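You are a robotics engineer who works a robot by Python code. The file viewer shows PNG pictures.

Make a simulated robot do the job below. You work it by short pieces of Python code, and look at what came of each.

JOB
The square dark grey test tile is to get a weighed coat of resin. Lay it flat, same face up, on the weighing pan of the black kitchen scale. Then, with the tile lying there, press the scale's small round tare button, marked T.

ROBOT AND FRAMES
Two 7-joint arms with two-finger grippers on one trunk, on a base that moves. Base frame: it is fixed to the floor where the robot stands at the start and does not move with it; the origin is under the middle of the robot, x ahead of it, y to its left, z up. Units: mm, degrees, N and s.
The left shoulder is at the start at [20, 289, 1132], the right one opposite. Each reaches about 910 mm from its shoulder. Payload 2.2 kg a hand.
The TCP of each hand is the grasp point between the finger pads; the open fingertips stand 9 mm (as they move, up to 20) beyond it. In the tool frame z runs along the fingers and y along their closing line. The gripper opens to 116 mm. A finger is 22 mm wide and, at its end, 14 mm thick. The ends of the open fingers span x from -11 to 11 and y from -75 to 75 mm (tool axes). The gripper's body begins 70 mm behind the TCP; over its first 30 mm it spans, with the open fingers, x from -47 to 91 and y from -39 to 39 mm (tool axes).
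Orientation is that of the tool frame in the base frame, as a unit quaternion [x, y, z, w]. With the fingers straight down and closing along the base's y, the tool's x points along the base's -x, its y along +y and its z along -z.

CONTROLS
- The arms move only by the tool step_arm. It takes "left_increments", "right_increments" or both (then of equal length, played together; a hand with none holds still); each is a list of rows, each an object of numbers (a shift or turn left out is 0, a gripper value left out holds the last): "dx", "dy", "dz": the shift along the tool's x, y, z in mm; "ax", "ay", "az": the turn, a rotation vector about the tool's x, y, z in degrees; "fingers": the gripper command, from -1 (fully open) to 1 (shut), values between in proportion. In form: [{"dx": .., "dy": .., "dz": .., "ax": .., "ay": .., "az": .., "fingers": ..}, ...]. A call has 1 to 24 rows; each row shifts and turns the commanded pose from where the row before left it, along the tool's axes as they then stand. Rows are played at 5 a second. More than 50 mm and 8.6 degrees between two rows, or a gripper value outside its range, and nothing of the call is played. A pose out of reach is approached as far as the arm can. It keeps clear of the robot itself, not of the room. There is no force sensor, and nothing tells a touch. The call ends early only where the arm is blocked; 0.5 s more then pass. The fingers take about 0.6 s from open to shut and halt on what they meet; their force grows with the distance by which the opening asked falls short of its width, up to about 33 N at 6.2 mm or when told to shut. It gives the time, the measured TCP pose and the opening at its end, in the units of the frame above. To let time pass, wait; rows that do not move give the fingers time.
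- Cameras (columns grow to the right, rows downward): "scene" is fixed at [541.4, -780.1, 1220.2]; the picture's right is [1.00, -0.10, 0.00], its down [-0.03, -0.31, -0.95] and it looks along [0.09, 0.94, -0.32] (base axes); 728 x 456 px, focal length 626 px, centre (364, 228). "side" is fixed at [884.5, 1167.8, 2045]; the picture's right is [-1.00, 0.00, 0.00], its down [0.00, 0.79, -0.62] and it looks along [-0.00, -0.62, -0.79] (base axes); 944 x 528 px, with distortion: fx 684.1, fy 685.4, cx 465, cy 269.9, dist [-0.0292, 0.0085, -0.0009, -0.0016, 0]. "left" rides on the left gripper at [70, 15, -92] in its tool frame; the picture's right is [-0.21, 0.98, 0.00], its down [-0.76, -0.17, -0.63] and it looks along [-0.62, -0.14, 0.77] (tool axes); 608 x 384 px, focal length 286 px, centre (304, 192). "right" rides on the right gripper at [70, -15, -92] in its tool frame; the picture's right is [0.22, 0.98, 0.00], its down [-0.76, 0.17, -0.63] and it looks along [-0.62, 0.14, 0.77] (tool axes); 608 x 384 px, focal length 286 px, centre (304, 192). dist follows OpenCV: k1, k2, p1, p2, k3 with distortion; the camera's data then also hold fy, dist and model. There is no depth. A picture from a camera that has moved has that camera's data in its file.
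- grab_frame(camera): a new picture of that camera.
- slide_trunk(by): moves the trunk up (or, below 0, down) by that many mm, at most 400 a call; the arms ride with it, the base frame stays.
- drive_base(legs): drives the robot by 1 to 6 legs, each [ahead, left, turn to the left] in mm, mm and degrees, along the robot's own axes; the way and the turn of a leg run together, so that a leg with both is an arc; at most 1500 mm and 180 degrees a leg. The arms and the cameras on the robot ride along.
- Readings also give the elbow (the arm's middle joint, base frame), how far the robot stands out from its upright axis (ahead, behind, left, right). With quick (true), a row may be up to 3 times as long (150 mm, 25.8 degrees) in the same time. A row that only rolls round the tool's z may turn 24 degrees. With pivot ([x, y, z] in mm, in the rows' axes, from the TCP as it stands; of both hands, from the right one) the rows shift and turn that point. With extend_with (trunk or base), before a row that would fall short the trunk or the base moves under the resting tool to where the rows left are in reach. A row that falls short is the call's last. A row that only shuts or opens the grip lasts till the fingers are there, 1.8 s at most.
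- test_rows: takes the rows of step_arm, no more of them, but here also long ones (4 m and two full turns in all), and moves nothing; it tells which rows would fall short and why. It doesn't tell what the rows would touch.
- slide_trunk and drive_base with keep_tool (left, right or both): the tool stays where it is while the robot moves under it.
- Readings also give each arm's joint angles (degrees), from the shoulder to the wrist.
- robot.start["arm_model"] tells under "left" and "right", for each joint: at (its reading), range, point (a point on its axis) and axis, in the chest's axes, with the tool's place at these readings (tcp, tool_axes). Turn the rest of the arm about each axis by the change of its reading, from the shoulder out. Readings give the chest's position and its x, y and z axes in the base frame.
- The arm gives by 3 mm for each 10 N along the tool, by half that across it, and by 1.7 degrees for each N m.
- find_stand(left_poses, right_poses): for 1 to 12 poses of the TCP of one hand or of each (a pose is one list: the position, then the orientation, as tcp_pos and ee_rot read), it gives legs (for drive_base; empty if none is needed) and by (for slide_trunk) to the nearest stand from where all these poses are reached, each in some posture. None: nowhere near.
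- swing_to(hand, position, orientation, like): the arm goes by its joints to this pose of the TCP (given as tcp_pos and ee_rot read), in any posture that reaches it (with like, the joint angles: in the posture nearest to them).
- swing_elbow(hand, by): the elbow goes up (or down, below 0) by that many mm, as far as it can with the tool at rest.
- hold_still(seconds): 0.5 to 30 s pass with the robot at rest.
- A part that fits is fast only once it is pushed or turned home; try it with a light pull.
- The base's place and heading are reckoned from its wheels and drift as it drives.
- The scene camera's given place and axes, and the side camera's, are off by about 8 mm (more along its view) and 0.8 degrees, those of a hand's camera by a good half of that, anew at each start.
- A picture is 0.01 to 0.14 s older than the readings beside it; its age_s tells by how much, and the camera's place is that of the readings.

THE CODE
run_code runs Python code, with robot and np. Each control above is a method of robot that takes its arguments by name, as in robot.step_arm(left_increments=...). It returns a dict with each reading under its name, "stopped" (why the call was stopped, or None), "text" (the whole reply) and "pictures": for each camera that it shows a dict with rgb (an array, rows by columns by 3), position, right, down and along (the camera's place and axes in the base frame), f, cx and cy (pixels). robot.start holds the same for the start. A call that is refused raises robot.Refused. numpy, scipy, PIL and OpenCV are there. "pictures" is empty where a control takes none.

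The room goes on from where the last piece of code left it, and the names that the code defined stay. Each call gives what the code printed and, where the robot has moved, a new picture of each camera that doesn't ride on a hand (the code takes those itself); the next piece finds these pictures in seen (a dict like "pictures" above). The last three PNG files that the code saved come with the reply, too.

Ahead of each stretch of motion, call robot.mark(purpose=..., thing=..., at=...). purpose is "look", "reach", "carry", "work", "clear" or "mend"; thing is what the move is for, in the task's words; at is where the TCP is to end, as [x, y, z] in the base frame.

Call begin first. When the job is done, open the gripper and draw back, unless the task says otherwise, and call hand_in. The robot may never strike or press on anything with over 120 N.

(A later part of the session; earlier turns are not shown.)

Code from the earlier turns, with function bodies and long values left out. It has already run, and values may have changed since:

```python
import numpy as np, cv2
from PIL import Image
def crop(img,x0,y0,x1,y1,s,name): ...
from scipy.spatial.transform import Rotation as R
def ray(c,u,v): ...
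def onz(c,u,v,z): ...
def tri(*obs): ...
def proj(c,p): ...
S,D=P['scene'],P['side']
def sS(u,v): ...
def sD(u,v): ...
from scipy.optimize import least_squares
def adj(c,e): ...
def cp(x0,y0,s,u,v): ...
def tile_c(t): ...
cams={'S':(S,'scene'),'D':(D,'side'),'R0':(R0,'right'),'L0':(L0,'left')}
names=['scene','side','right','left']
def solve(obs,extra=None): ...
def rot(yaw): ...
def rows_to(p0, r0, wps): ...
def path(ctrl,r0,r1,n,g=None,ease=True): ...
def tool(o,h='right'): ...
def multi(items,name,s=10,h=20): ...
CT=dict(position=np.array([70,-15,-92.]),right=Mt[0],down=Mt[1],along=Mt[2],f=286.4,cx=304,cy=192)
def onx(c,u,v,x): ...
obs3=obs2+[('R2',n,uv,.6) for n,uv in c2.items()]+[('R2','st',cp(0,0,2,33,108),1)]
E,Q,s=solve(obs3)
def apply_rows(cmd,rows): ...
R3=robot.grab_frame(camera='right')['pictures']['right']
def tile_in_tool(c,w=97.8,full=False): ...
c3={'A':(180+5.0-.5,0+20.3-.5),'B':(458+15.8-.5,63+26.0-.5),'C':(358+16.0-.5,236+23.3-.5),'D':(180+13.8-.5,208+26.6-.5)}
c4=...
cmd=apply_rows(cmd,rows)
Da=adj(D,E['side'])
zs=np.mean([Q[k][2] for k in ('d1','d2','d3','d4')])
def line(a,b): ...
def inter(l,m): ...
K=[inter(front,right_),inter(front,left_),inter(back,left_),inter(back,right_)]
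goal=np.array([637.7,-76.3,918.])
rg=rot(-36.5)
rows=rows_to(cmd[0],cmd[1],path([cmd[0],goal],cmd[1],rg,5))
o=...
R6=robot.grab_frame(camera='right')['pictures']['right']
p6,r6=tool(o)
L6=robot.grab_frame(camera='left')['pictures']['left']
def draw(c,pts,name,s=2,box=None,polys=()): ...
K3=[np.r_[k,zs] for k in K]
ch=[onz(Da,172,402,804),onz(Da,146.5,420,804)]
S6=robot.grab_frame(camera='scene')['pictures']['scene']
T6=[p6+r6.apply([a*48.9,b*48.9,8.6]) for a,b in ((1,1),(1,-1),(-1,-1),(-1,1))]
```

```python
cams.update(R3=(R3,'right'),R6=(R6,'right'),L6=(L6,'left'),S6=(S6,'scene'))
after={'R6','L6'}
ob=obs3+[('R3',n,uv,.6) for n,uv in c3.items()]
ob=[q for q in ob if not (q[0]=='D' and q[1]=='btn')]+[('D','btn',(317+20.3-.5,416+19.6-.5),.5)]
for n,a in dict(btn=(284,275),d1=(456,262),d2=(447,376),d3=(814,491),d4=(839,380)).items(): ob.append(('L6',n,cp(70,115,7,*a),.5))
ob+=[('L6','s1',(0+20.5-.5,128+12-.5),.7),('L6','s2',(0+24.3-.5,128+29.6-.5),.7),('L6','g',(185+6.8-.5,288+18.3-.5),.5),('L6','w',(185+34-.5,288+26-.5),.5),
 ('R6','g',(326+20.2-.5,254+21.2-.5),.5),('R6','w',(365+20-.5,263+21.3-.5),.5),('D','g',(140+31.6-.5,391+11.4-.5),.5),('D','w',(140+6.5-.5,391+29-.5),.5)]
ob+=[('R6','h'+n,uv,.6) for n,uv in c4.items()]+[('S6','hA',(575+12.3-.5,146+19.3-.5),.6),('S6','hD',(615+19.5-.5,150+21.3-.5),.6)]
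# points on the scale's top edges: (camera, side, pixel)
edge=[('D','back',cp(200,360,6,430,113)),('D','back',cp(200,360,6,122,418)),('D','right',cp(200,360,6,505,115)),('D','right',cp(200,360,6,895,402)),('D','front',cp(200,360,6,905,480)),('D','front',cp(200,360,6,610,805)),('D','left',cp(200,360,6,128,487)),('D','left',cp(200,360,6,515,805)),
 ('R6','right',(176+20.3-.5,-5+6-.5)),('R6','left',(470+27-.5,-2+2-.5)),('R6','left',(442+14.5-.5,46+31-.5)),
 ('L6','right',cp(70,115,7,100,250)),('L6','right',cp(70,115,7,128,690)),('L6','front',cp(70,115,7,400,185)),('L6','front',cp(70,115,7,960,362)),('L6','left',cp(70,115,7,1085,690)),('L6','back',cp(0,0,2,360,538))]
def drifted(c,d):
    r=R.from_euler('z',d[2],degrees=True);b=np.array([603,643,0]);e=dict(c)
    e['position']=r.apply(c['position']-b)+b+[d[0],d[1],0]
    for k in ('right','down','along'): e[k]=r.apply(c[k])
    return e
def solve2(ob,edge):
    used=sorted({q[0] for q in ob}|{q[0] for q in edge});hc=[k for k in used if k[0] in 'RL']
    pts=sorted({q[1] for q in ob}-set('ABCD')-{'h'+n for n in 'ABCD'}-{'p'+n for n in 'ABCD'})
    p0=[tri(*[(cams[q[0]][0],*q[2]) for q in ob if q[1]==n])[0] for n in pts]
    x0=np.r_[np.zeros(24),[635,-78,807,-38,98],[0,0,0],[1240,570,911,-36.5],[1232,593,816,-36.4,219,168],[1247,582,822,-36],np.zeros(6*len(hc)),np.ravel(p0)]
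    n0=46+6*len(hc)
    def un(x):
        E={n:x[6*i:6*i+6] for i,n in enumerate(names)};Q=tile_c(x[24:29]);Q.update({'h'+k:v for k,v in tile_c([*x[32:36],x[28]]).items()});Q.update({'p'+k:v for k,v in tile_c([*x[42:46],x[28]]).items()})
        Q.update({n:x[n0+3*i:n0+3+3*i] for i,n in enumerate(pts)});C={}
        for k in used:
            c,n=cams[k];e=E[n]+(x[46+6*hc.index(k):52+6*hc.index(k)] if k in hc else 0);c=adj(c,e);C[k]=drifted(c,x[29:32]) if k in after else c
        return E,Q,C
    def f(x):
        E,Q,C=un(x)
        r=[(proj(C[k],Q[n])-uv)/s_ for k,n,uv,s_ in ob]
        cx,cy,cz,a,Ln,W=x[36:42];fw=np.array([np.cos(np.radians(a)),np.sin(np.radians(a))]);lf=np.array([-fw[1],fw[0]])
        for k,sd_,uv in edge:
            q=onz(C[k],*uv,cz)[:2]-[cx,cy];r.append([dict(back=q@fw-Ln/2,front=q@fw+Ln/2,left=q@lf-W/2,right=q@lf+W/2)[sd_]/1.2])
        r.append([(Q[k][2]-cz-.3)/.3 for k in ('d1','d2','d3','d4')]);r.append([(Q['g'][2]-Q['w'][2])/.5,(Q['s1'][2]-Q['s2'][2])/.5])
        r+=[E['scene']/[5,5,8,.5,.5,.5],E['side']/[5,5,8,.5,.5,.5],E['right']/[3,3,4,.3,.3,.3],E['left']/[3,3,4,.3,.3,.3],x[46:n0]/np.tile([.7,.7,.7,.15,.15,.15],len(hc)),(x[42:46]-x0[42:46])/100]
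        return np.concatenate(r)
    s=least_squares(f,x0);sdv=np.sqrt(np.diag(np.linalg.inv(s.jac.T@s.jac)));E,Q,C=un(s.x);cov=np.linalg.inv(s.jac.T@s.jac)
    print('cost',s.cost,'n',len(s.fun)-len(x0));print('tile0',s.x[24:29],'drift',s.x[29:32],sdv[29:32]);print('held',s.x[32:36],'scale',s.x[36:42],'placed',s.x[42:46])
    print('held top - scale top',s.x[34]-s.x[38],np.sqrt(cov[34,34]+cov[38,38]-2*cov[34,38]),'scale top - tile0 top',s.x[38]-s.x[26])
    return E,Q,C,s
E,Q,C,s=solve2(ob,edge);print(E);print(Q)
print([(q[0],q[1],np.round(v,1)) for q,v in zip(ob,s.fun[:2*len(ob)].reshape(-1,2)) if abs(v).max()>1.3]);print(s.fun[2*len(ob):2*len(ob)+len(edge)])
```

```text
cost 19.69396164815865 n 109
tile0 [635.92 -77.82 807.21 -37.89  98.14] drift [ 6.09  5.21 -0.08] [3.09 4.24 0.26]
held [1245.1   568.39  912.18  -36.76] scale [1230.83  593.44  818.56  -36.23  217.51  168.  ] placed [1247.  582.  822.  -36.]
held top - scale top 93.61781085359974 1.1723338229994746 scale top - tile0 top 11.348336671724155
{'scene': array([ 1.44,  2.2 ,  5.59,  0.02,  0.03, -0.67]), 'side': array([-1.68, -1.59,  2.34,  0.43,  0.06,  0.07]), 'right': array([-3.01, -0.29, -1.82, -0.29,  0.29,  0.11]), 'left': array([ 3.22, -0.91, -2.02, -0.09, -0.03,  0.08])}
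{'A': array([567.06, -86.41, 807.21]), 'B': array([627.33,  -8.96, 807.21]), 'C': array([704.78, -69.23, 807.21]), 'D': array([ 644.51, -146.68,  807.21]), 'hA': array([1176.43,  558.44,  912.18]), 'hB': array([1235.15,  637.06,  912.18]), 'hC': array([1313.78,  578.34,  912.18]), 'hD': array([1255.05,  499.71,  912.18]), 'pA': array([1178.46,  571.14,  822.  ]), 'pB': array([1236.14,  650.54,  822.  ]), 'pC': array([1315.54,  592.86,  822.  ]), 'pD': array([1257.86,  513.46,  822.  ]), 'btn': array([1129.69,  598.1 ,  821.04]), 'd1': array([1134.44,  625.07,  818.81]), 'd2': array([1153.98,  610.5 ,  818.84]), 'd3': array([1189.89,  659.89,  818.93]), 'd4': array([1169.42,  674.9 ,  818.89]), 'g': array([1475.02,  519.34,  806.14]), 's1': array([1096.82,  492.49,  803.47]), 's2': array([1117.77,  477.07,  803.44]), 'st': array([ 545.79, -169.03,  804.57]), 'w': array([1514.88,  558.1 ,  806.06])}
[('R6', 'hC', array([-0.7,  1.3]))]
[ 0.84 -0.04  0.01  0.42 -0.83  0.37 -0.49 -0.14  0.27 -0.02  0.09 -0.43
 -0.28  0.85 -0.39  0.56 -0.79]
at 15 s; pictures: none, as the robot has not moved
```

```python
rg=rot(-36.9);c0=np.array(p6)
wp=[(c0+d,rot(-36.9+a),None) for d,a in [([0,3,-7],.1),([.1,8,-24],.3),([.2,12,-45],.5),([.2,14.4,-63],.5),([.2,14.4,-75],.5),([.2,14.4,-82],.5),([.2,14.4,-86],.5),([.2,14.4,-88.5],.5)]]
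rows=rows_to(c0,rg,wp);print(robot.test_rows(right_increments=rows)['text'])
cmd=(wp[-1][0],wp[-1][1])
robot.mark(purpose='carry',thing='square dark grey test tile',at=cmd[0].tolist())
o=robot.step_arm(right_increments=rows);print(o['text']);print(cmd[0])
R7=robot.grab_frame(camera='right')['pictures']['right'];L7=robot.grab_frame(camera='left')['pictures']['left'];S7=robot.grab_frame(camera='scene')['pictures']['scene'];p7,r7=tool(o)
crop(R7['rgb'],0,0,608,384,2,'a.png');crop(L7['rgb'],20,100,280,300,4,'b.png');crop(S7['rgb'],530,150,690,250,7,'c.png')
```

```text
every row is in reach
clock: 16.6
left_tcp_pos: [1074.3, 827.2, 1006.3]
left_ee_rot: [0.002, 1.0, 0.0, 0.0]
left_finger_gap: 114.4
left_joint angles: [151.2, -3.5, 13.8, 107.1, -5.2, -44.1, 17.5]
left_elbow: [825.1, 902.5, 1436.0]
right_tcp_pos: [1237.4, 580.2, 833.6]
right_ee_rot: [0.313, 0.95, -0.001, 0.0]
right_finger_gap: 93.5
right_joint angles: [106.9, -15.2, 15.4, 51.0, -12.7, -56.0, 62.2]
right_elbow: [960.6, 455.2, 1206.4]
right joints allow a turn about the tool's z of: [100.0, -250.0]
trunk travel left (down, up): [-276.0, 214.0]
robot x, y, heading: [603.4, 643.0, -0.2]
stands out: [693.0, 310.0, 350.0, 358.0]
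chest position: [607.2, 645.4, 1132.2]
chest axes: [[1.0, -0.0054, -0.0047], [0.0054, 1.0, -0.0008], [0.0047, 0.0007, 1.0]]
[1236.6  579.2  831.5]
at 17 s; pictures: scene, side, a.png, b.png, c.png
```

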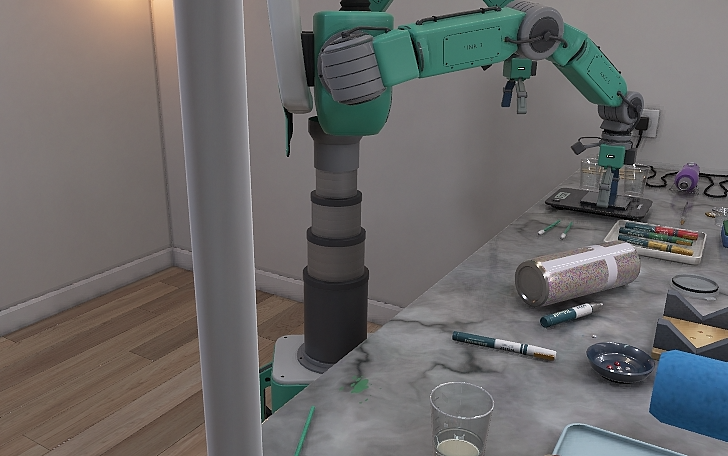

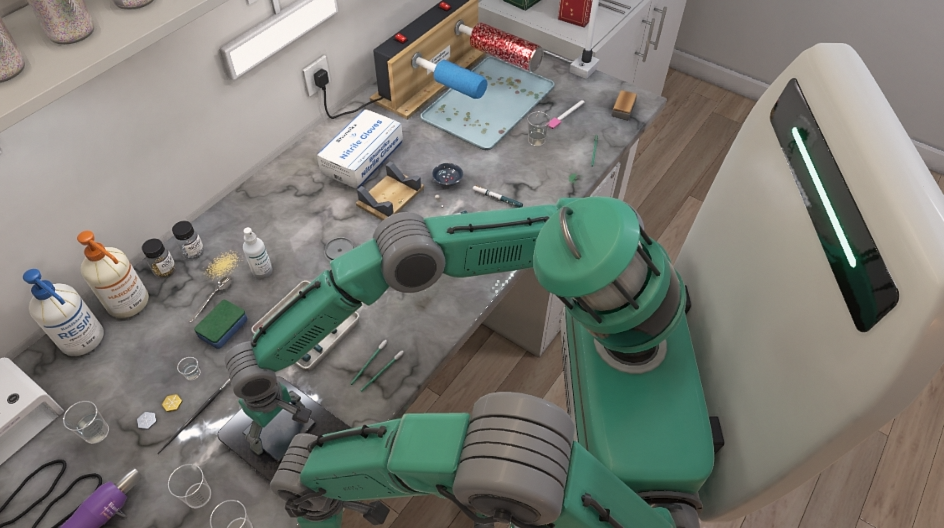

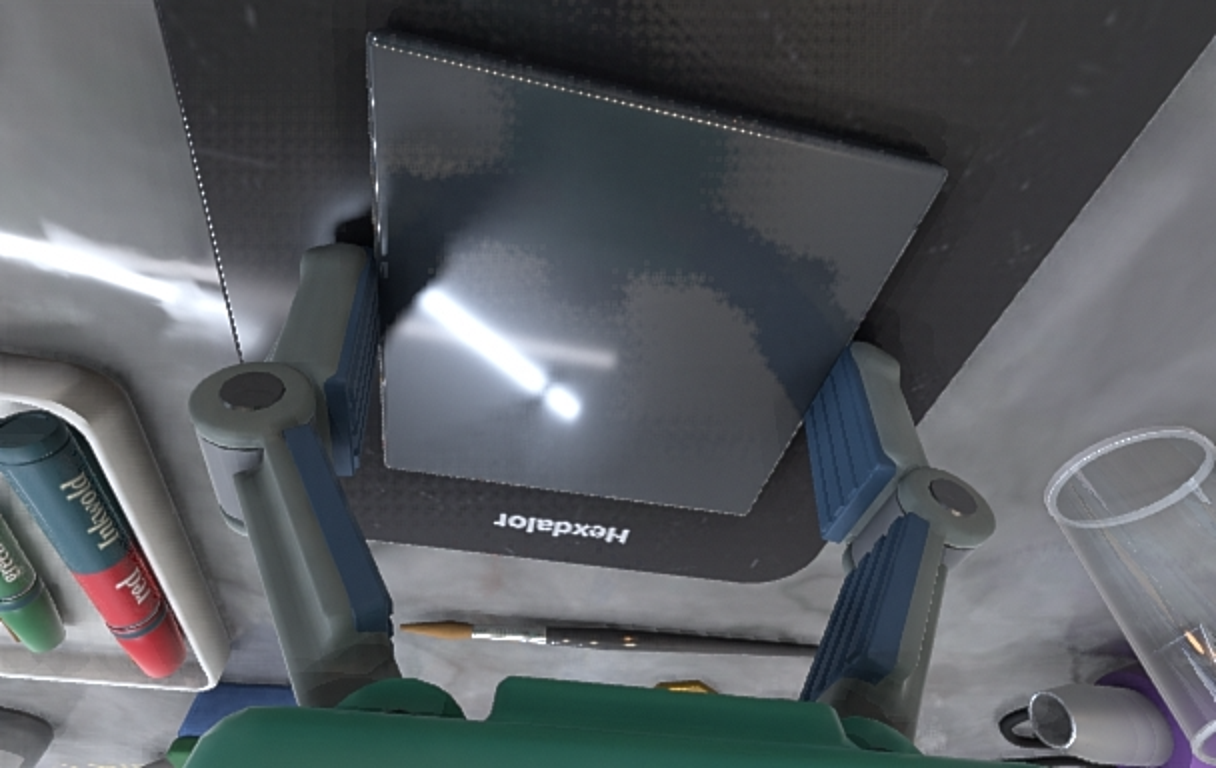

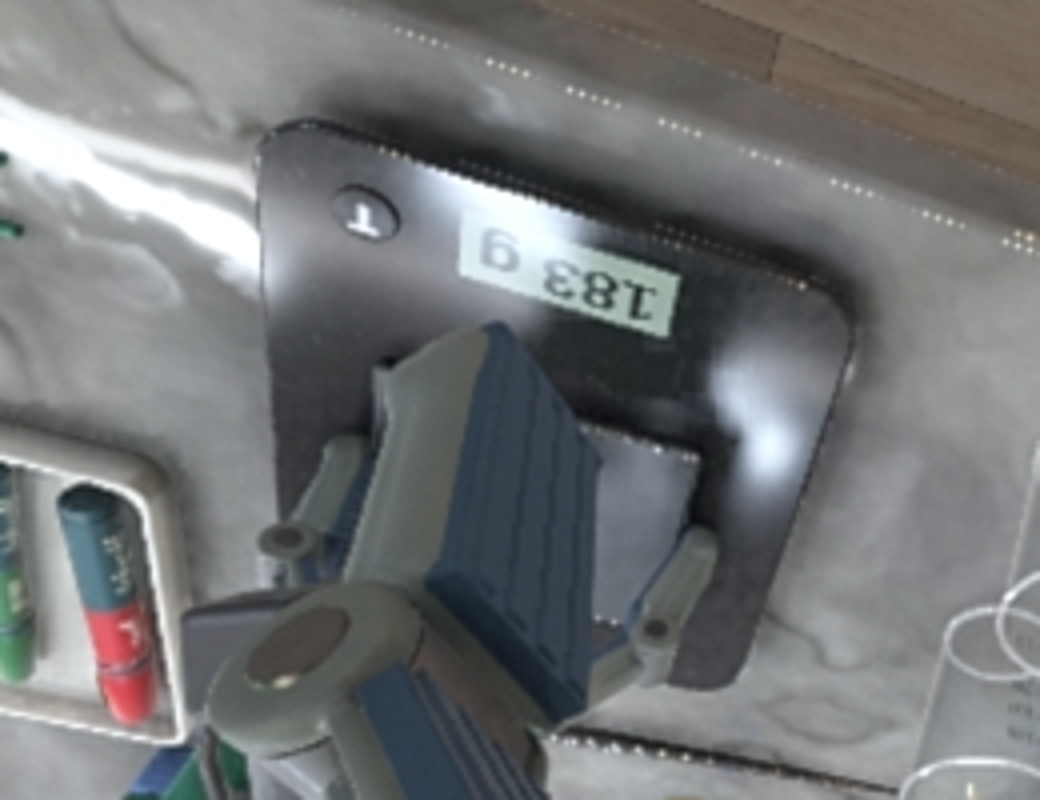

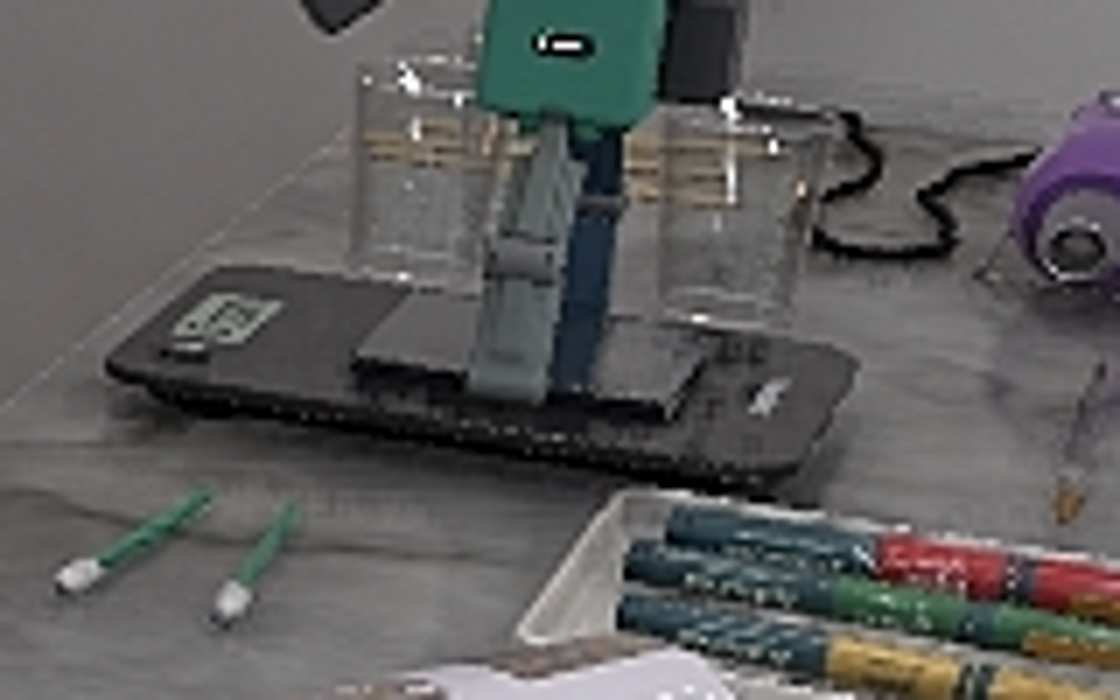

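```python
robot.mark(purpose='clear',thing='square dark grey test tile',at=cmd[0].tolist())
o=robot.step_arm(right_increments=[dict(fingers=-0.88)]);print(o['stopped'],o['right_finger_gap'],o['right_tcp_pos'])
assert o['right_finger_gap']>102
c0=cmd[0];rg=cmd[1]
goal=c0+[-115.6,15.3,31]
wp=[(c0+d,rg,f_) for d,f_ in [([0,0,8],-0.88),([-2,0,24],-0.88),([-16,2,39],-0.88),([-42,5.5,46],-0.3),([-70,9,46],.4),([-94,12.5,42],1),([-110,14.6,36],1),([-115.6,15.3,31],1)]]
rows=rows_to(c0,rg,wp);print(robot.test_rows(right_increments=rows)['text'])
robot.mark(purpose='reach',thing='tare button marked T',at=goal.tolist())
o=robot.step_arm(right_increments=rows);print(o['text']);cmd=(goal,rg);print(goal)
R8=robot.grab_frame(camera='right')['pictures']['right'];L8=robot.grab_frame(camera='left')['pictures']['left'];S8=robot.grab_frame(camera='scene')['pictures']['scene'];p8,r8=tool(o)
crop(R8['rgb'],0,0,608,384,2,'a.png');crop(L8['rgb'],20,100,280,300,4,'b.png');crop(S8['rgb'],520,130,680,240,7,'c.png')
```

```text
None 107.5 [1238.1, 580.7, 831.2]
every row is in reach
clock: 19.5
left_tcp_pos: [1074.6, 827.3, 1006.2]
left_ee_rot: [0.002, 1.0, 0.0, 0.0]
left_finger_gap: 114.4
left_joint angles: [151.1, -3.5, 13.8, 106.9, -5.2, -44.2, 17.5]
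left_elbow: [824.3, 900.8, 1436.6]
right_tcp_pos: [1122.3, 594.0, 862.7]
right_ee_rot: [0.313, 0.95, -0.004, 0.0]
right_finger_gap: 0.0
right_joint angles: [125.6, -15.3, 21.9, 85.9, -14.8, -39.7, 72.7]
right_elbow: [917.7, 459.6, 1310.8]
right joints allow a turn about the tool's z of: [20.0, -270.0]
trunk travel left (down, up): [-276.0, 214.0]
robot x, y, heading: [603.3, 643.0, -0.2]
stands out: [581.0, 310.0, 350.0, 358.0]
chest position: [606.8, 645.5, 1131.7]
chest axes: [[1.0, -0.0055, -0.0045], [0.0055, 1.0, -0.0008], [0.0045, 0.0008, 1.0]]
[1121.   594.5  862.5]
at 19 s; pictures: scene, side, a.png, b.png, c.png
```

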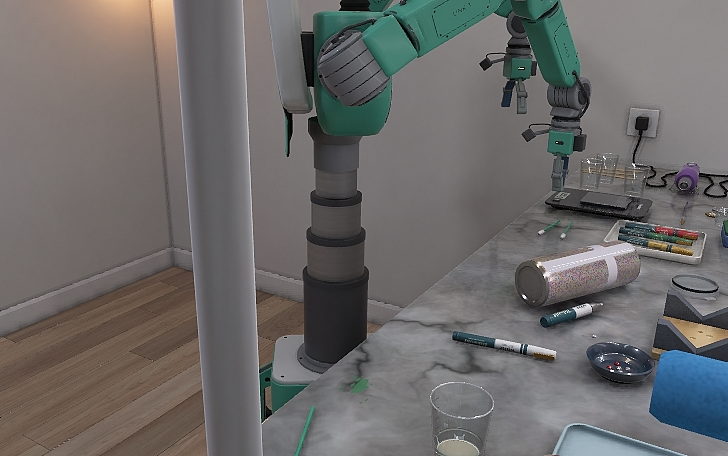

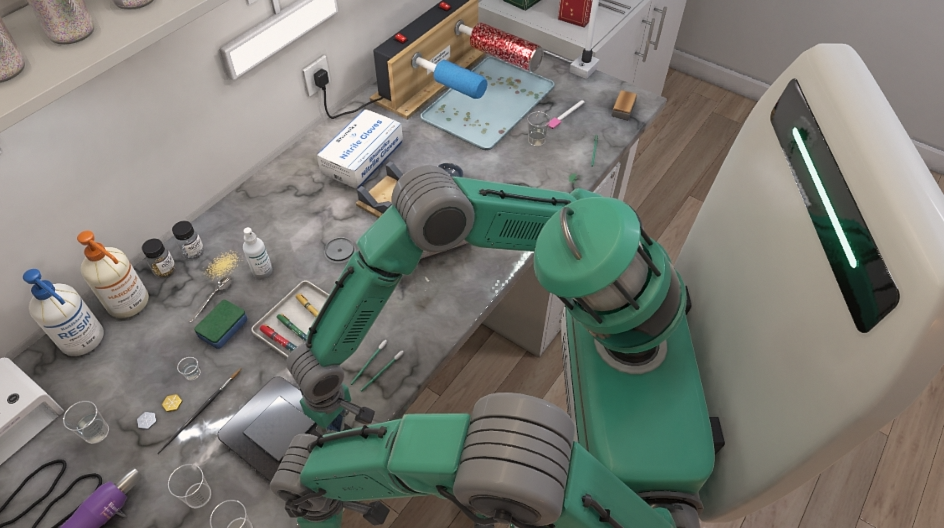

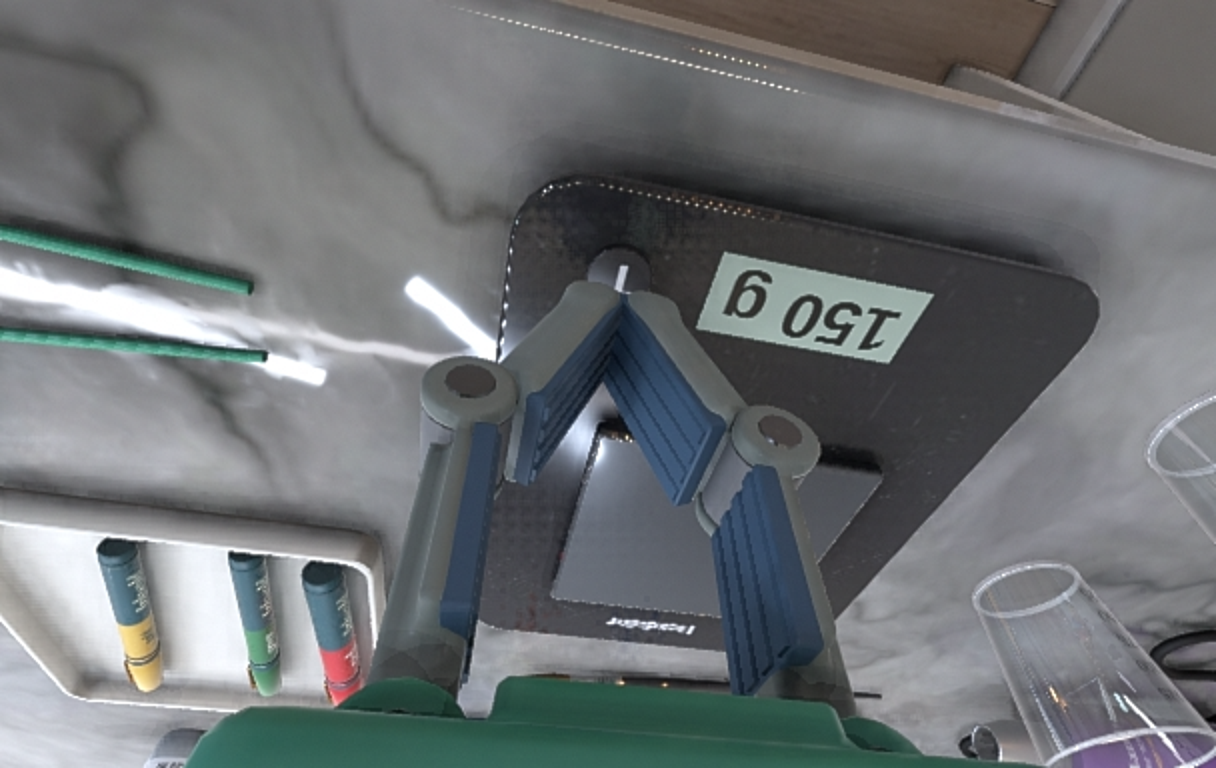

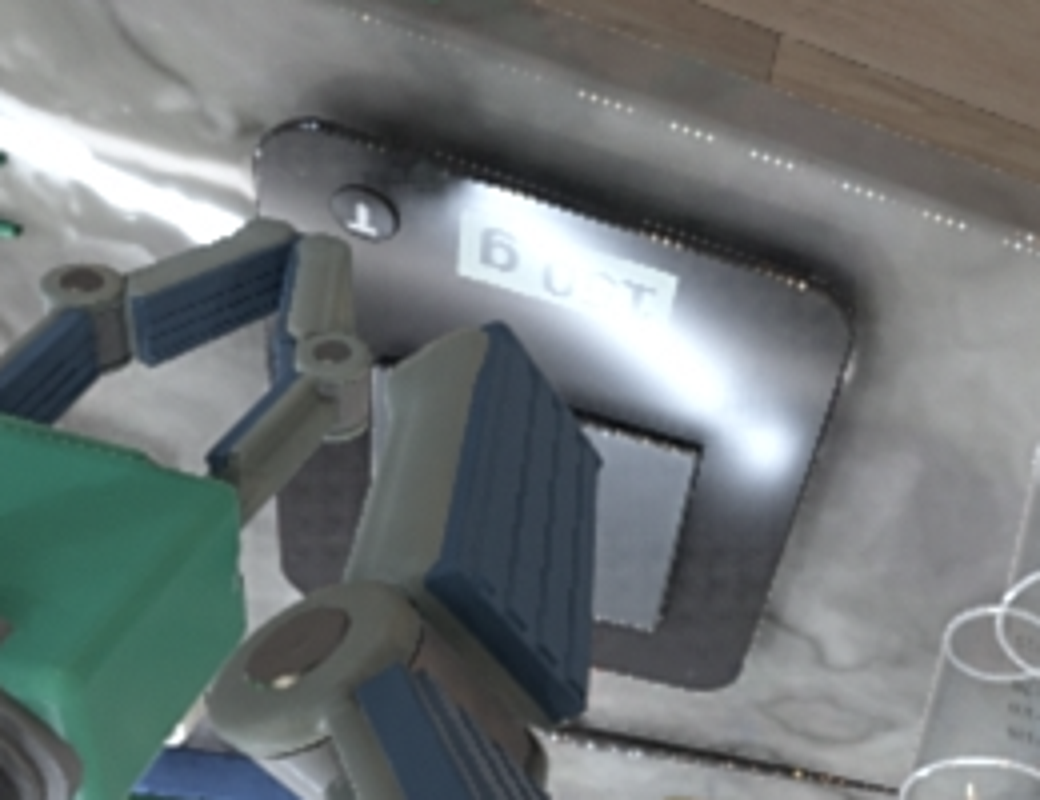

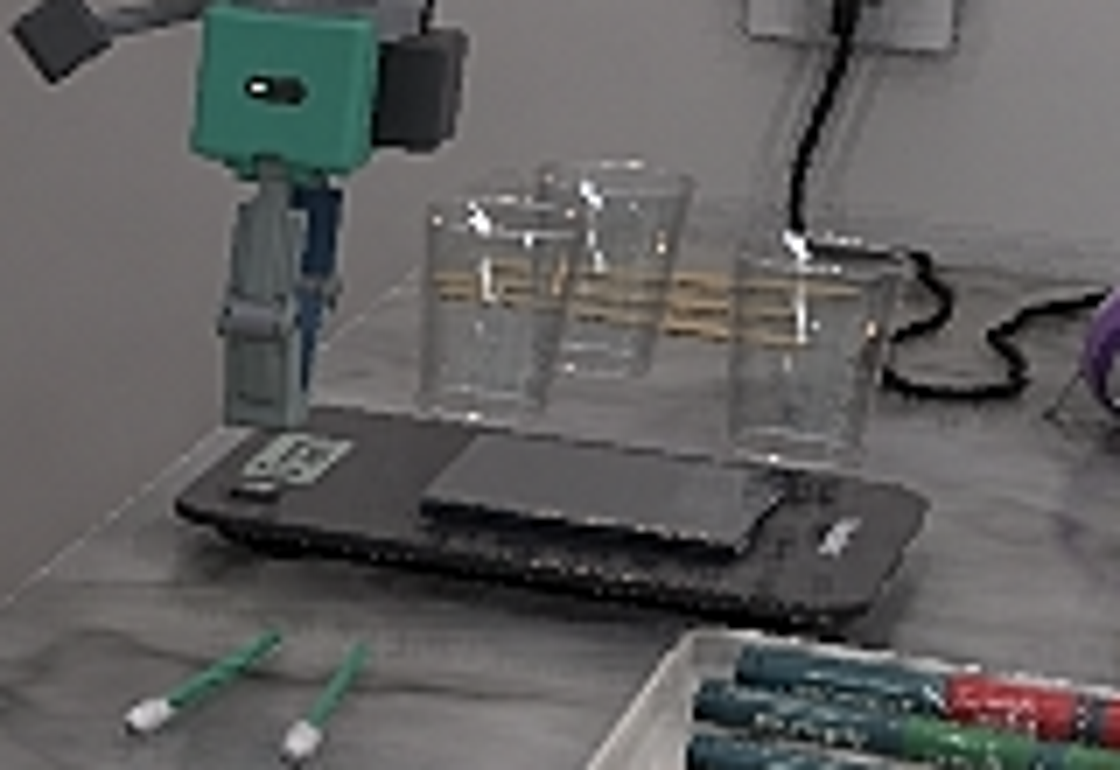

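```python
crop(R8['rgb'],270,110,370,190,10,'a.png');crop(R8['rgb'],335,115,480,195,8,'b.png')
cams['R8']=(R8,'right');after|={'R8','R7','L8'}
ob2=ob+[('R8',n,cp(0,0,2,*a),.5) for n,a in dict(d1=(724,252),d2=(696,329),d3=(889,363),d4=(934,294)).items()]
ob2+=[('R8','s1',cp(0,0,2,251,288),.8),('R8','s2',cp(0,0,2,266,356),.8)]
edge2=edge+[('R8','right',cp(0,0,2,508,270)),('R8','front',cp(0,0,2,700,201)),('R8','left',cp(0,0,2,1000,450)),('R8','left',cp(0,0,2,850,603)),('R8','back',cp(0,0,2,600,640))]
E,Q,C,s=solve2(ob2,edge2)
c=C['R8'];print('btn px',proj(c,Q['btn'])*2, Q['btn'])
Mw=np.array([c['right'],c['down'],c['along']])
def w2t(p,CTc): return CTc['position']+np.array([CTc['right'],CTc['down'],CTc['along']]).T@(Mw@(p-c['position']))
for nm,CC in (('nominal',CT),('adj',adj(CT,E['right']))):
    print(nm,'btn',w2t(Q['btn'],CC),'disp',w2t(Q['d1'],CC),w2t(Q['d3'],CC))
    print('  tips',[onx(CC,*cp(0,0,2,*uv),11) for uv in ((624,292),(585,280),(655,293))],onx(CC,*cp(0,0,2,606,380),-11))
```

```text
cost 26.817397847868154 n 126
tile0 [635.76 -77.98 807.4  -37.88  98.17] drift [7.19 3.76 0.04] [2.82 3.74 0.24]
held [1245.95  567.95  912.54  -36.67] scale [1231.19  593.2   819.2   -36.28  217.93  167.99] placed [1247.  582.  822.  -36.]
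held top - scale top 93.34386250932266 1.0014882759379082 scale top - tile0 top 11.800517803343382
btn px [618.13 278.7 ] [1129.98  598.12  821.48]
nominal btn [-1.48  3.33 42.04] disp [11.02 28.15 44.08] [-12.82  88.57  44.32]
  tips [array([11.  ,  1.11, 13.75]), array([11.  , -7.3 , 15.62]), array([11.  ,  8.  , 15.88])] [-11.     1.99  11.18]
adj btn [-1.24  0.79 40.18] disp [11.3  25.61 42.09] [-12.41  86.08  41.86]
  tips [array([11.  , -1.54, 12.51]), array([11.  , -9.99, 14.4 ]), array([11.  ,  5.4 , 14.62])] [-11.    -0.65   9.71]
at 19 s; pictures: a.png, b.png
```

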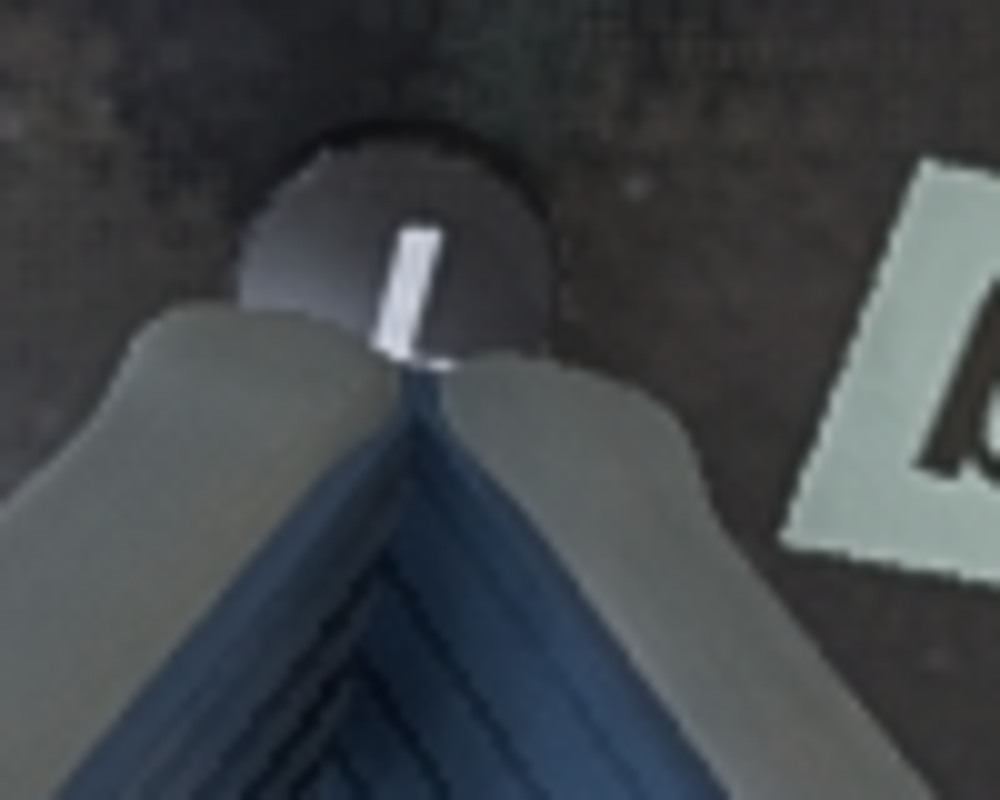

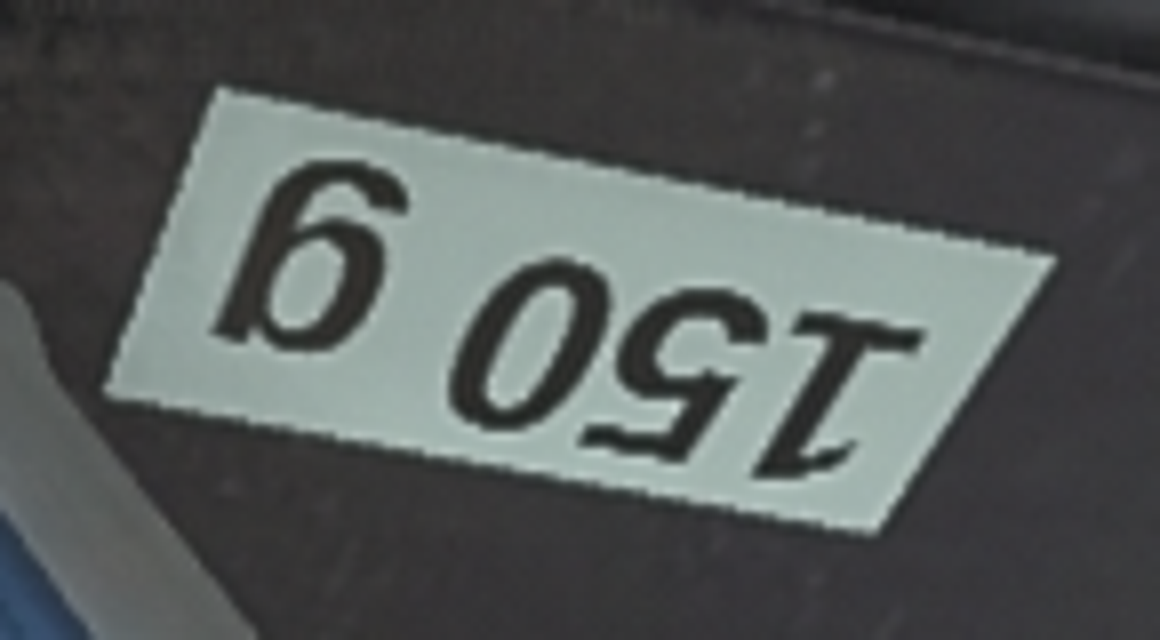

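```python
piv=np.array([0,8.2,17.]);c0,r0=cmd
tip0=c0+r0.apply(piv);wp=[]
for d,a in [([-.5,-2,5],1.8),([-1.2,-4.2,13],4),([-1.4,-4.8,19],5),([-1.4,-4.8,22.5],5),([-1.4,-4.8,24.5],5),([-1.4,-4.8,26],5),([-1.4,-4.8,27.2],5)]:
    rr=r0*R.from_rotvec(np.radians([a,0,0]));wp.append((tip0+r0.apply(d)-rr.apply(piv),rr,1))
rows=rows_to(c0,r0,wp);print(robot.test_rows(right_increments=rows)['text'])
cmd=(wp[-1][0],wp[-1][1])
robot.mark(purpose='work',thing='tare button marked T',at=cmd[0].tolist())
o=robot.step_arm(right_increments=rows);print(o['text']);print(cmd[0])
R9=robot.grab_frame(camera='right')['pictures']['right'];L9=robot.grab_frame(camera='left')['pictures']['left'];S9=robot.grab_frame(camera='scene')['pictures']['scene']
crop(R9['rgb'],0,0,608,384,2,'a.png');crop(L9['rgb'],60,110,220,220,7,'b.png');crop(S9['rgb'],520,130,680,240,7,'c.png')
```

```text
every row is in reach
clock: 21.1
left_tcp_pos: [1074.3, 827.4, 1006.3]
left_ee_rot: [0.002, 1.0, 0.0, 0.0]
left_finger_gap: 114.4
left_joint angles: [151.0, -3.6, 13.8, 107.0, -5.2, -44.1, 17.5]
left_elbow: [823.6, 901.1, 1435.8]
right_tcp_pos: [1120.6, 591.3, 838.1]
right_ee_rot: [0.312, 0.949, -0.041, -0.014]
right_finger_gap: 0.0
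right_joint angles: [119.9, -14.2, 24.3, 81.4, -23.7, -45.4, 78.7]
right_elbow: [937.0, 454.6, 1283.5]
right joints allow a turn about the tool's z of: [40.0, -270.0]
trunk travel left (down, up): [-276.0, 214.0]
robot x, y, heading: [603.4, 643.0, -0.2]
stands out: [590.0, 310.0, 350.0, 357.0]
chest position: [606.1, 644.7, 1131.1]
chest axes: [[1.0, -0.0054, -0.0041], [0.0054, 1.0, -0.0009], [0.0041, 0.0009, 1.0]]
[1120.18  591.02  835.95]
at 21 s; pictures: scene, side, a.png, b.png, c.png
```

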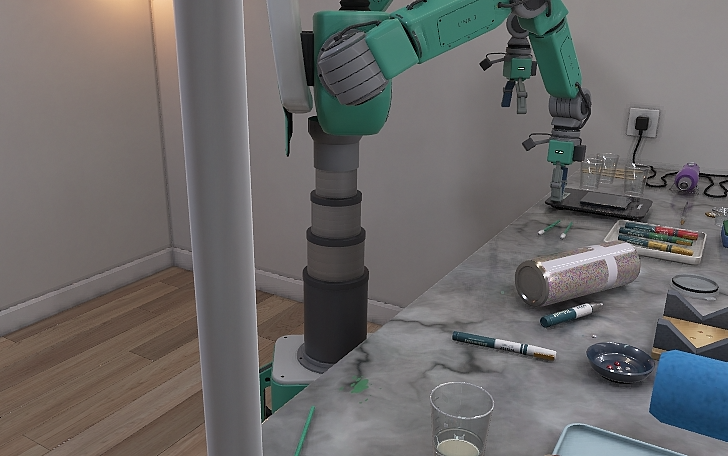

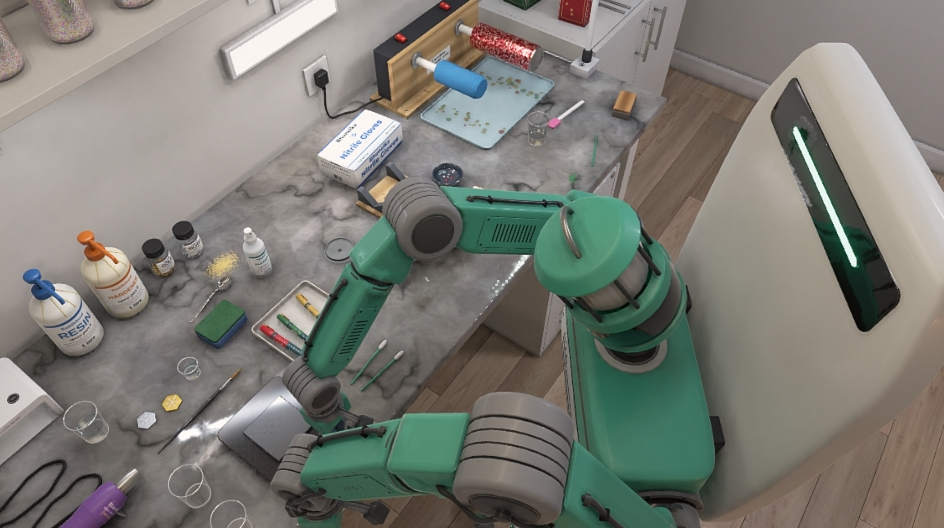

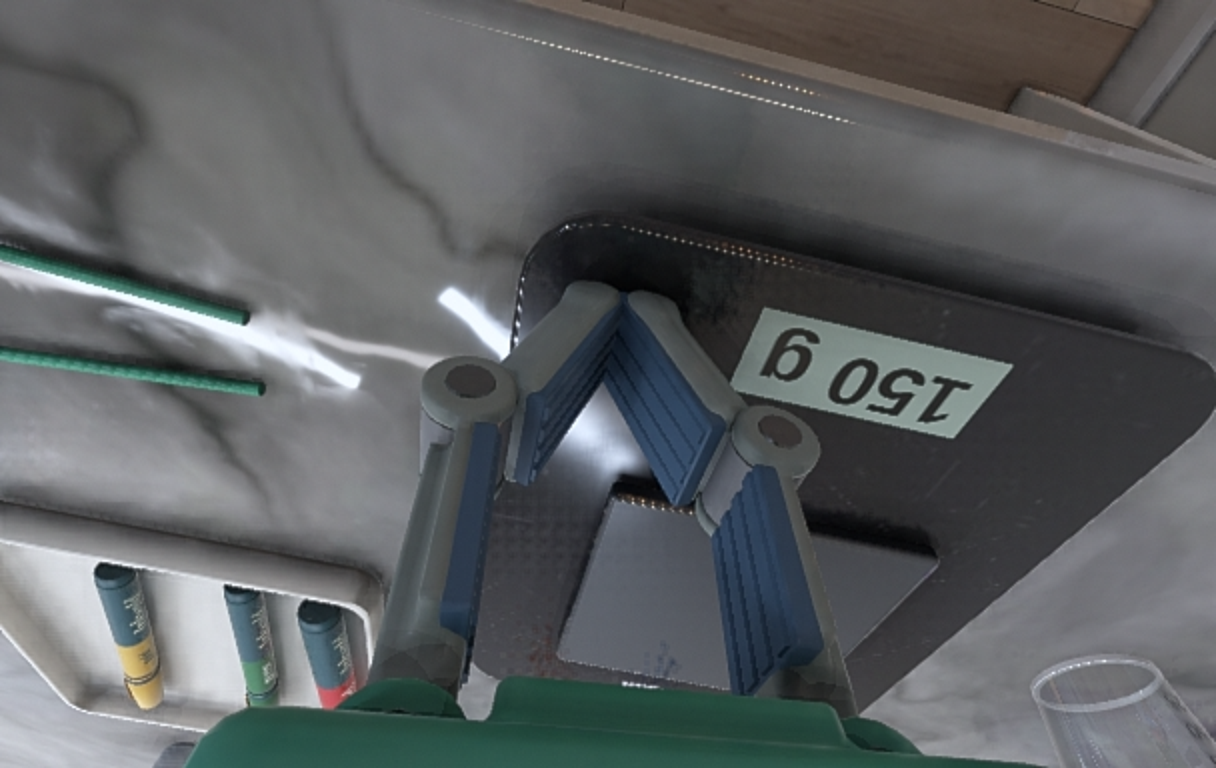

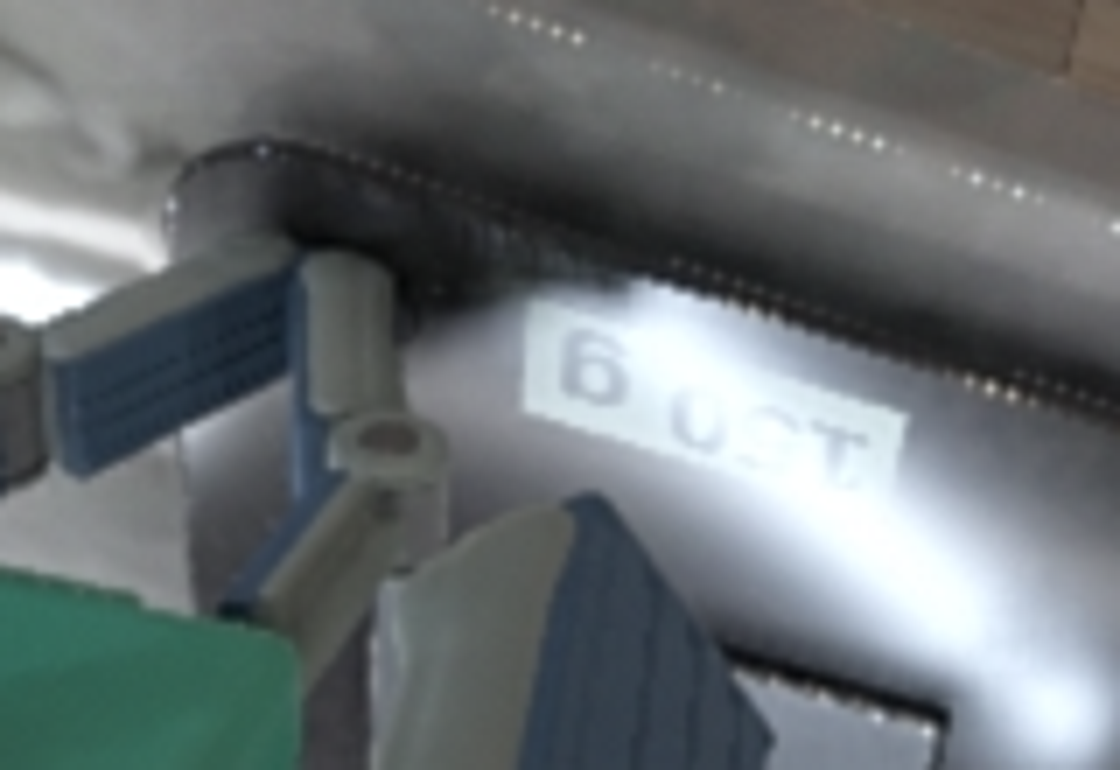

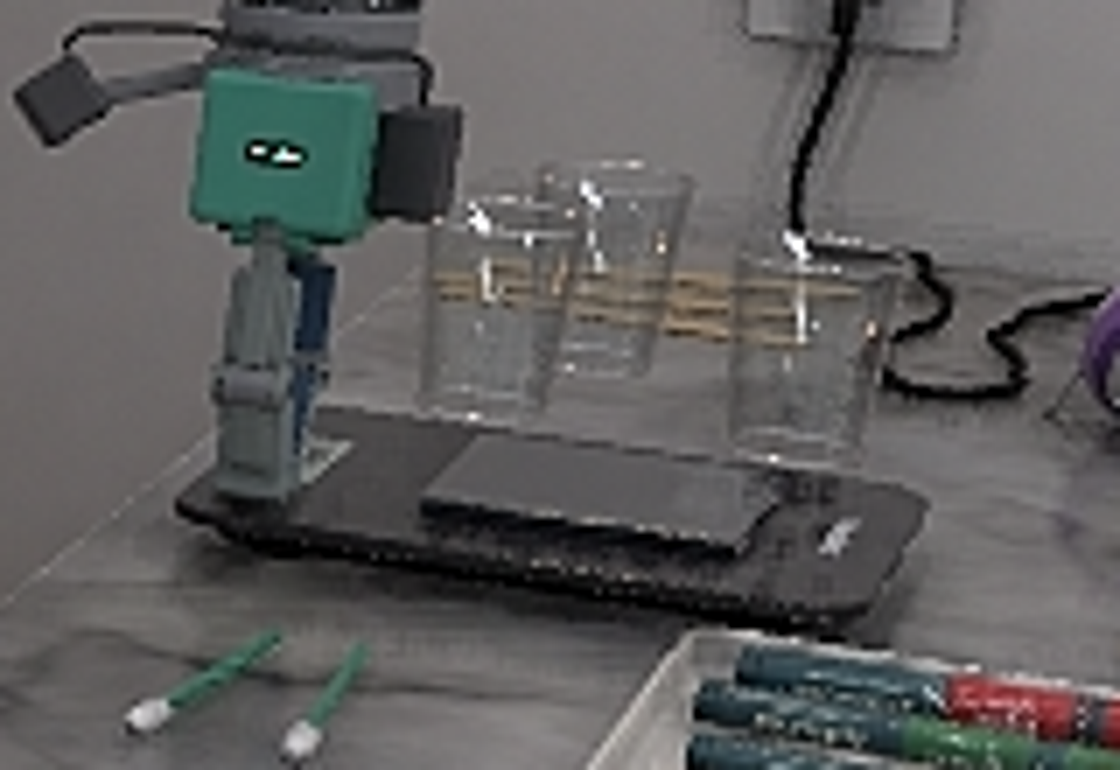

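```python
def disp_corners(img,approx):
    g_=img[...,1].astype(float);from scipy.ndimage import map_coordinates
    lines=[]
    for i in range(4):
        a,b=np.array(approx[i]),np.array(approx[(i+1)%4]);d=(b-a)/np.linalg.norm(b-a);n=np.array([-d[1],d[0]]);pts=[]
        for t in np.linspace(.15,.85,25):
            p=a+(b-a)*t;ss=np.linspace(-2.5,2.5,51);v=map_coordinates(g_,[(p[1]+ss*n[1]),(p[0]+ss*n[0])],order=1)
            w=np.abs(np.gradient(v))**2;pts.append(p+n*(w@ss/w.sum()))
        pts=np.array(pts);m=pts.mean(0);u=np.linalg.svd(pts-m)[2][0];lines.append([m,m+u])
    return [inter(lines[i-1],lines[i]) for i in range(4)]
q8=disp_corners(R8['rgb'],[cp(0,0,2,*a) for a in ((724,252),(696,329),(889,363),(934,294))])
q9=disp_corners(R9['rgb'],[cp(0,0,2,*a) for a in ((765,308),(731,387),(954,438),(1013,363))])
def fit_disp(q,x0):
    M=np.array([[12.4,-30.7,0],[-12.4,-30.7,0],[-12.4,30.7,0],[12.4,30.7,0]])
    f=lambda x:np.concatenate([proj(CT,x[:3]+R.from_rotvec(np.radians(x[3:6])).apply(m))-u for m,u in zip(M,q)]+[(x[3:5]-x0[3:5])/.5*.2])
    s_=least_squares(f,x0);rr=R.from_rotvec(np.radians(s_.x[3:6]));n=rr.apply([0,0,1])
    print(s_.x,s_.fun);print('  pan below tips',[(s_.x[:3]-np.array(t))@n for t in ([0,8.2,17.6],[0,-7.3,17.6])],'btn',s_.x[:3]+rr.apply([-.5,-55.5,-2.3]))
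fit_disp(q8,np.array([0,58,44,0,0,0.]));fit_disp(q9,np.array([0,63,14,-5,0,0.]))
```

```text
[-2.48 59.94 47.22  0.04  0.26 -0.32] [-0.02 -0.07  0.04  0.05  0.03  0.02 -0.05  0.    0.02  0.11]
  pan below tips [np.float64(29.564684991972765), np.float64(29.552835493265373)] btn [-3.3   4.45 44.88]
[-1.69 64.71 17.51 -4.67  0.15 -0.32] [-0.08 -0.06  0.1   0.02 -0.    0.01 -0.    0.03  0.13  0.06]
  pan below tips [np.float64(4.502825013060573), np.float64(5.7642819726360965)] btn [-2.5   9.21 19.73]
at 21 s; pictures: none, as the robot has not moved
```

```python
c0,r0=cmd
wp=[(c0+[0,0,-1.3],r0,1),(c0+[0,0,-2.5],r0,1)]
cmd=(wp[-1][0],r0)
robot.mark(purpose='work',thing='tare button marked T',at=cmd[0].tolist())
o=robot.step_arm(right_increments=rows_to(c0,r0,wp));print(o['stopped'],o['right_tcp_pos'],o['right_ee_rot'],cmd[0])
R10=robot.grab_frame(camera='right')['pictures']['right'];S10=robot.grab_frame(camera='scene')['pictures']['scene']
crop(R10['rgb'],0,0,608,384,2,'a.png');crop(S10['rgb'],520,130,680,240,7,'c.png')
q10=disp_corners(R10['rgb'],disp_corners(R10['rgb'],[q+[1,2] for q in q9]));fit_disp(q10,np.array([0,63,14,-5,0,0.]))
```

```text
None [1120.6, 591.3, 837.7] [0.312, 0.949, -0.04, -0.013] [1120.18  591.02  833.45]
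[-1.71 64.73 17.34 -4.69  0.1  -0.35] [-0.07  0.02  0.09 -0.05 -0.04  0.09  0.03 -0.05  0.13  0.04]
  pan below tips [np.float64(4.3600871137503034), np.float64(5.6265450304678595)] btn [-2.56  9.23 19.59]
at 22 s; pictures: scene, side, a.png, c.png
```

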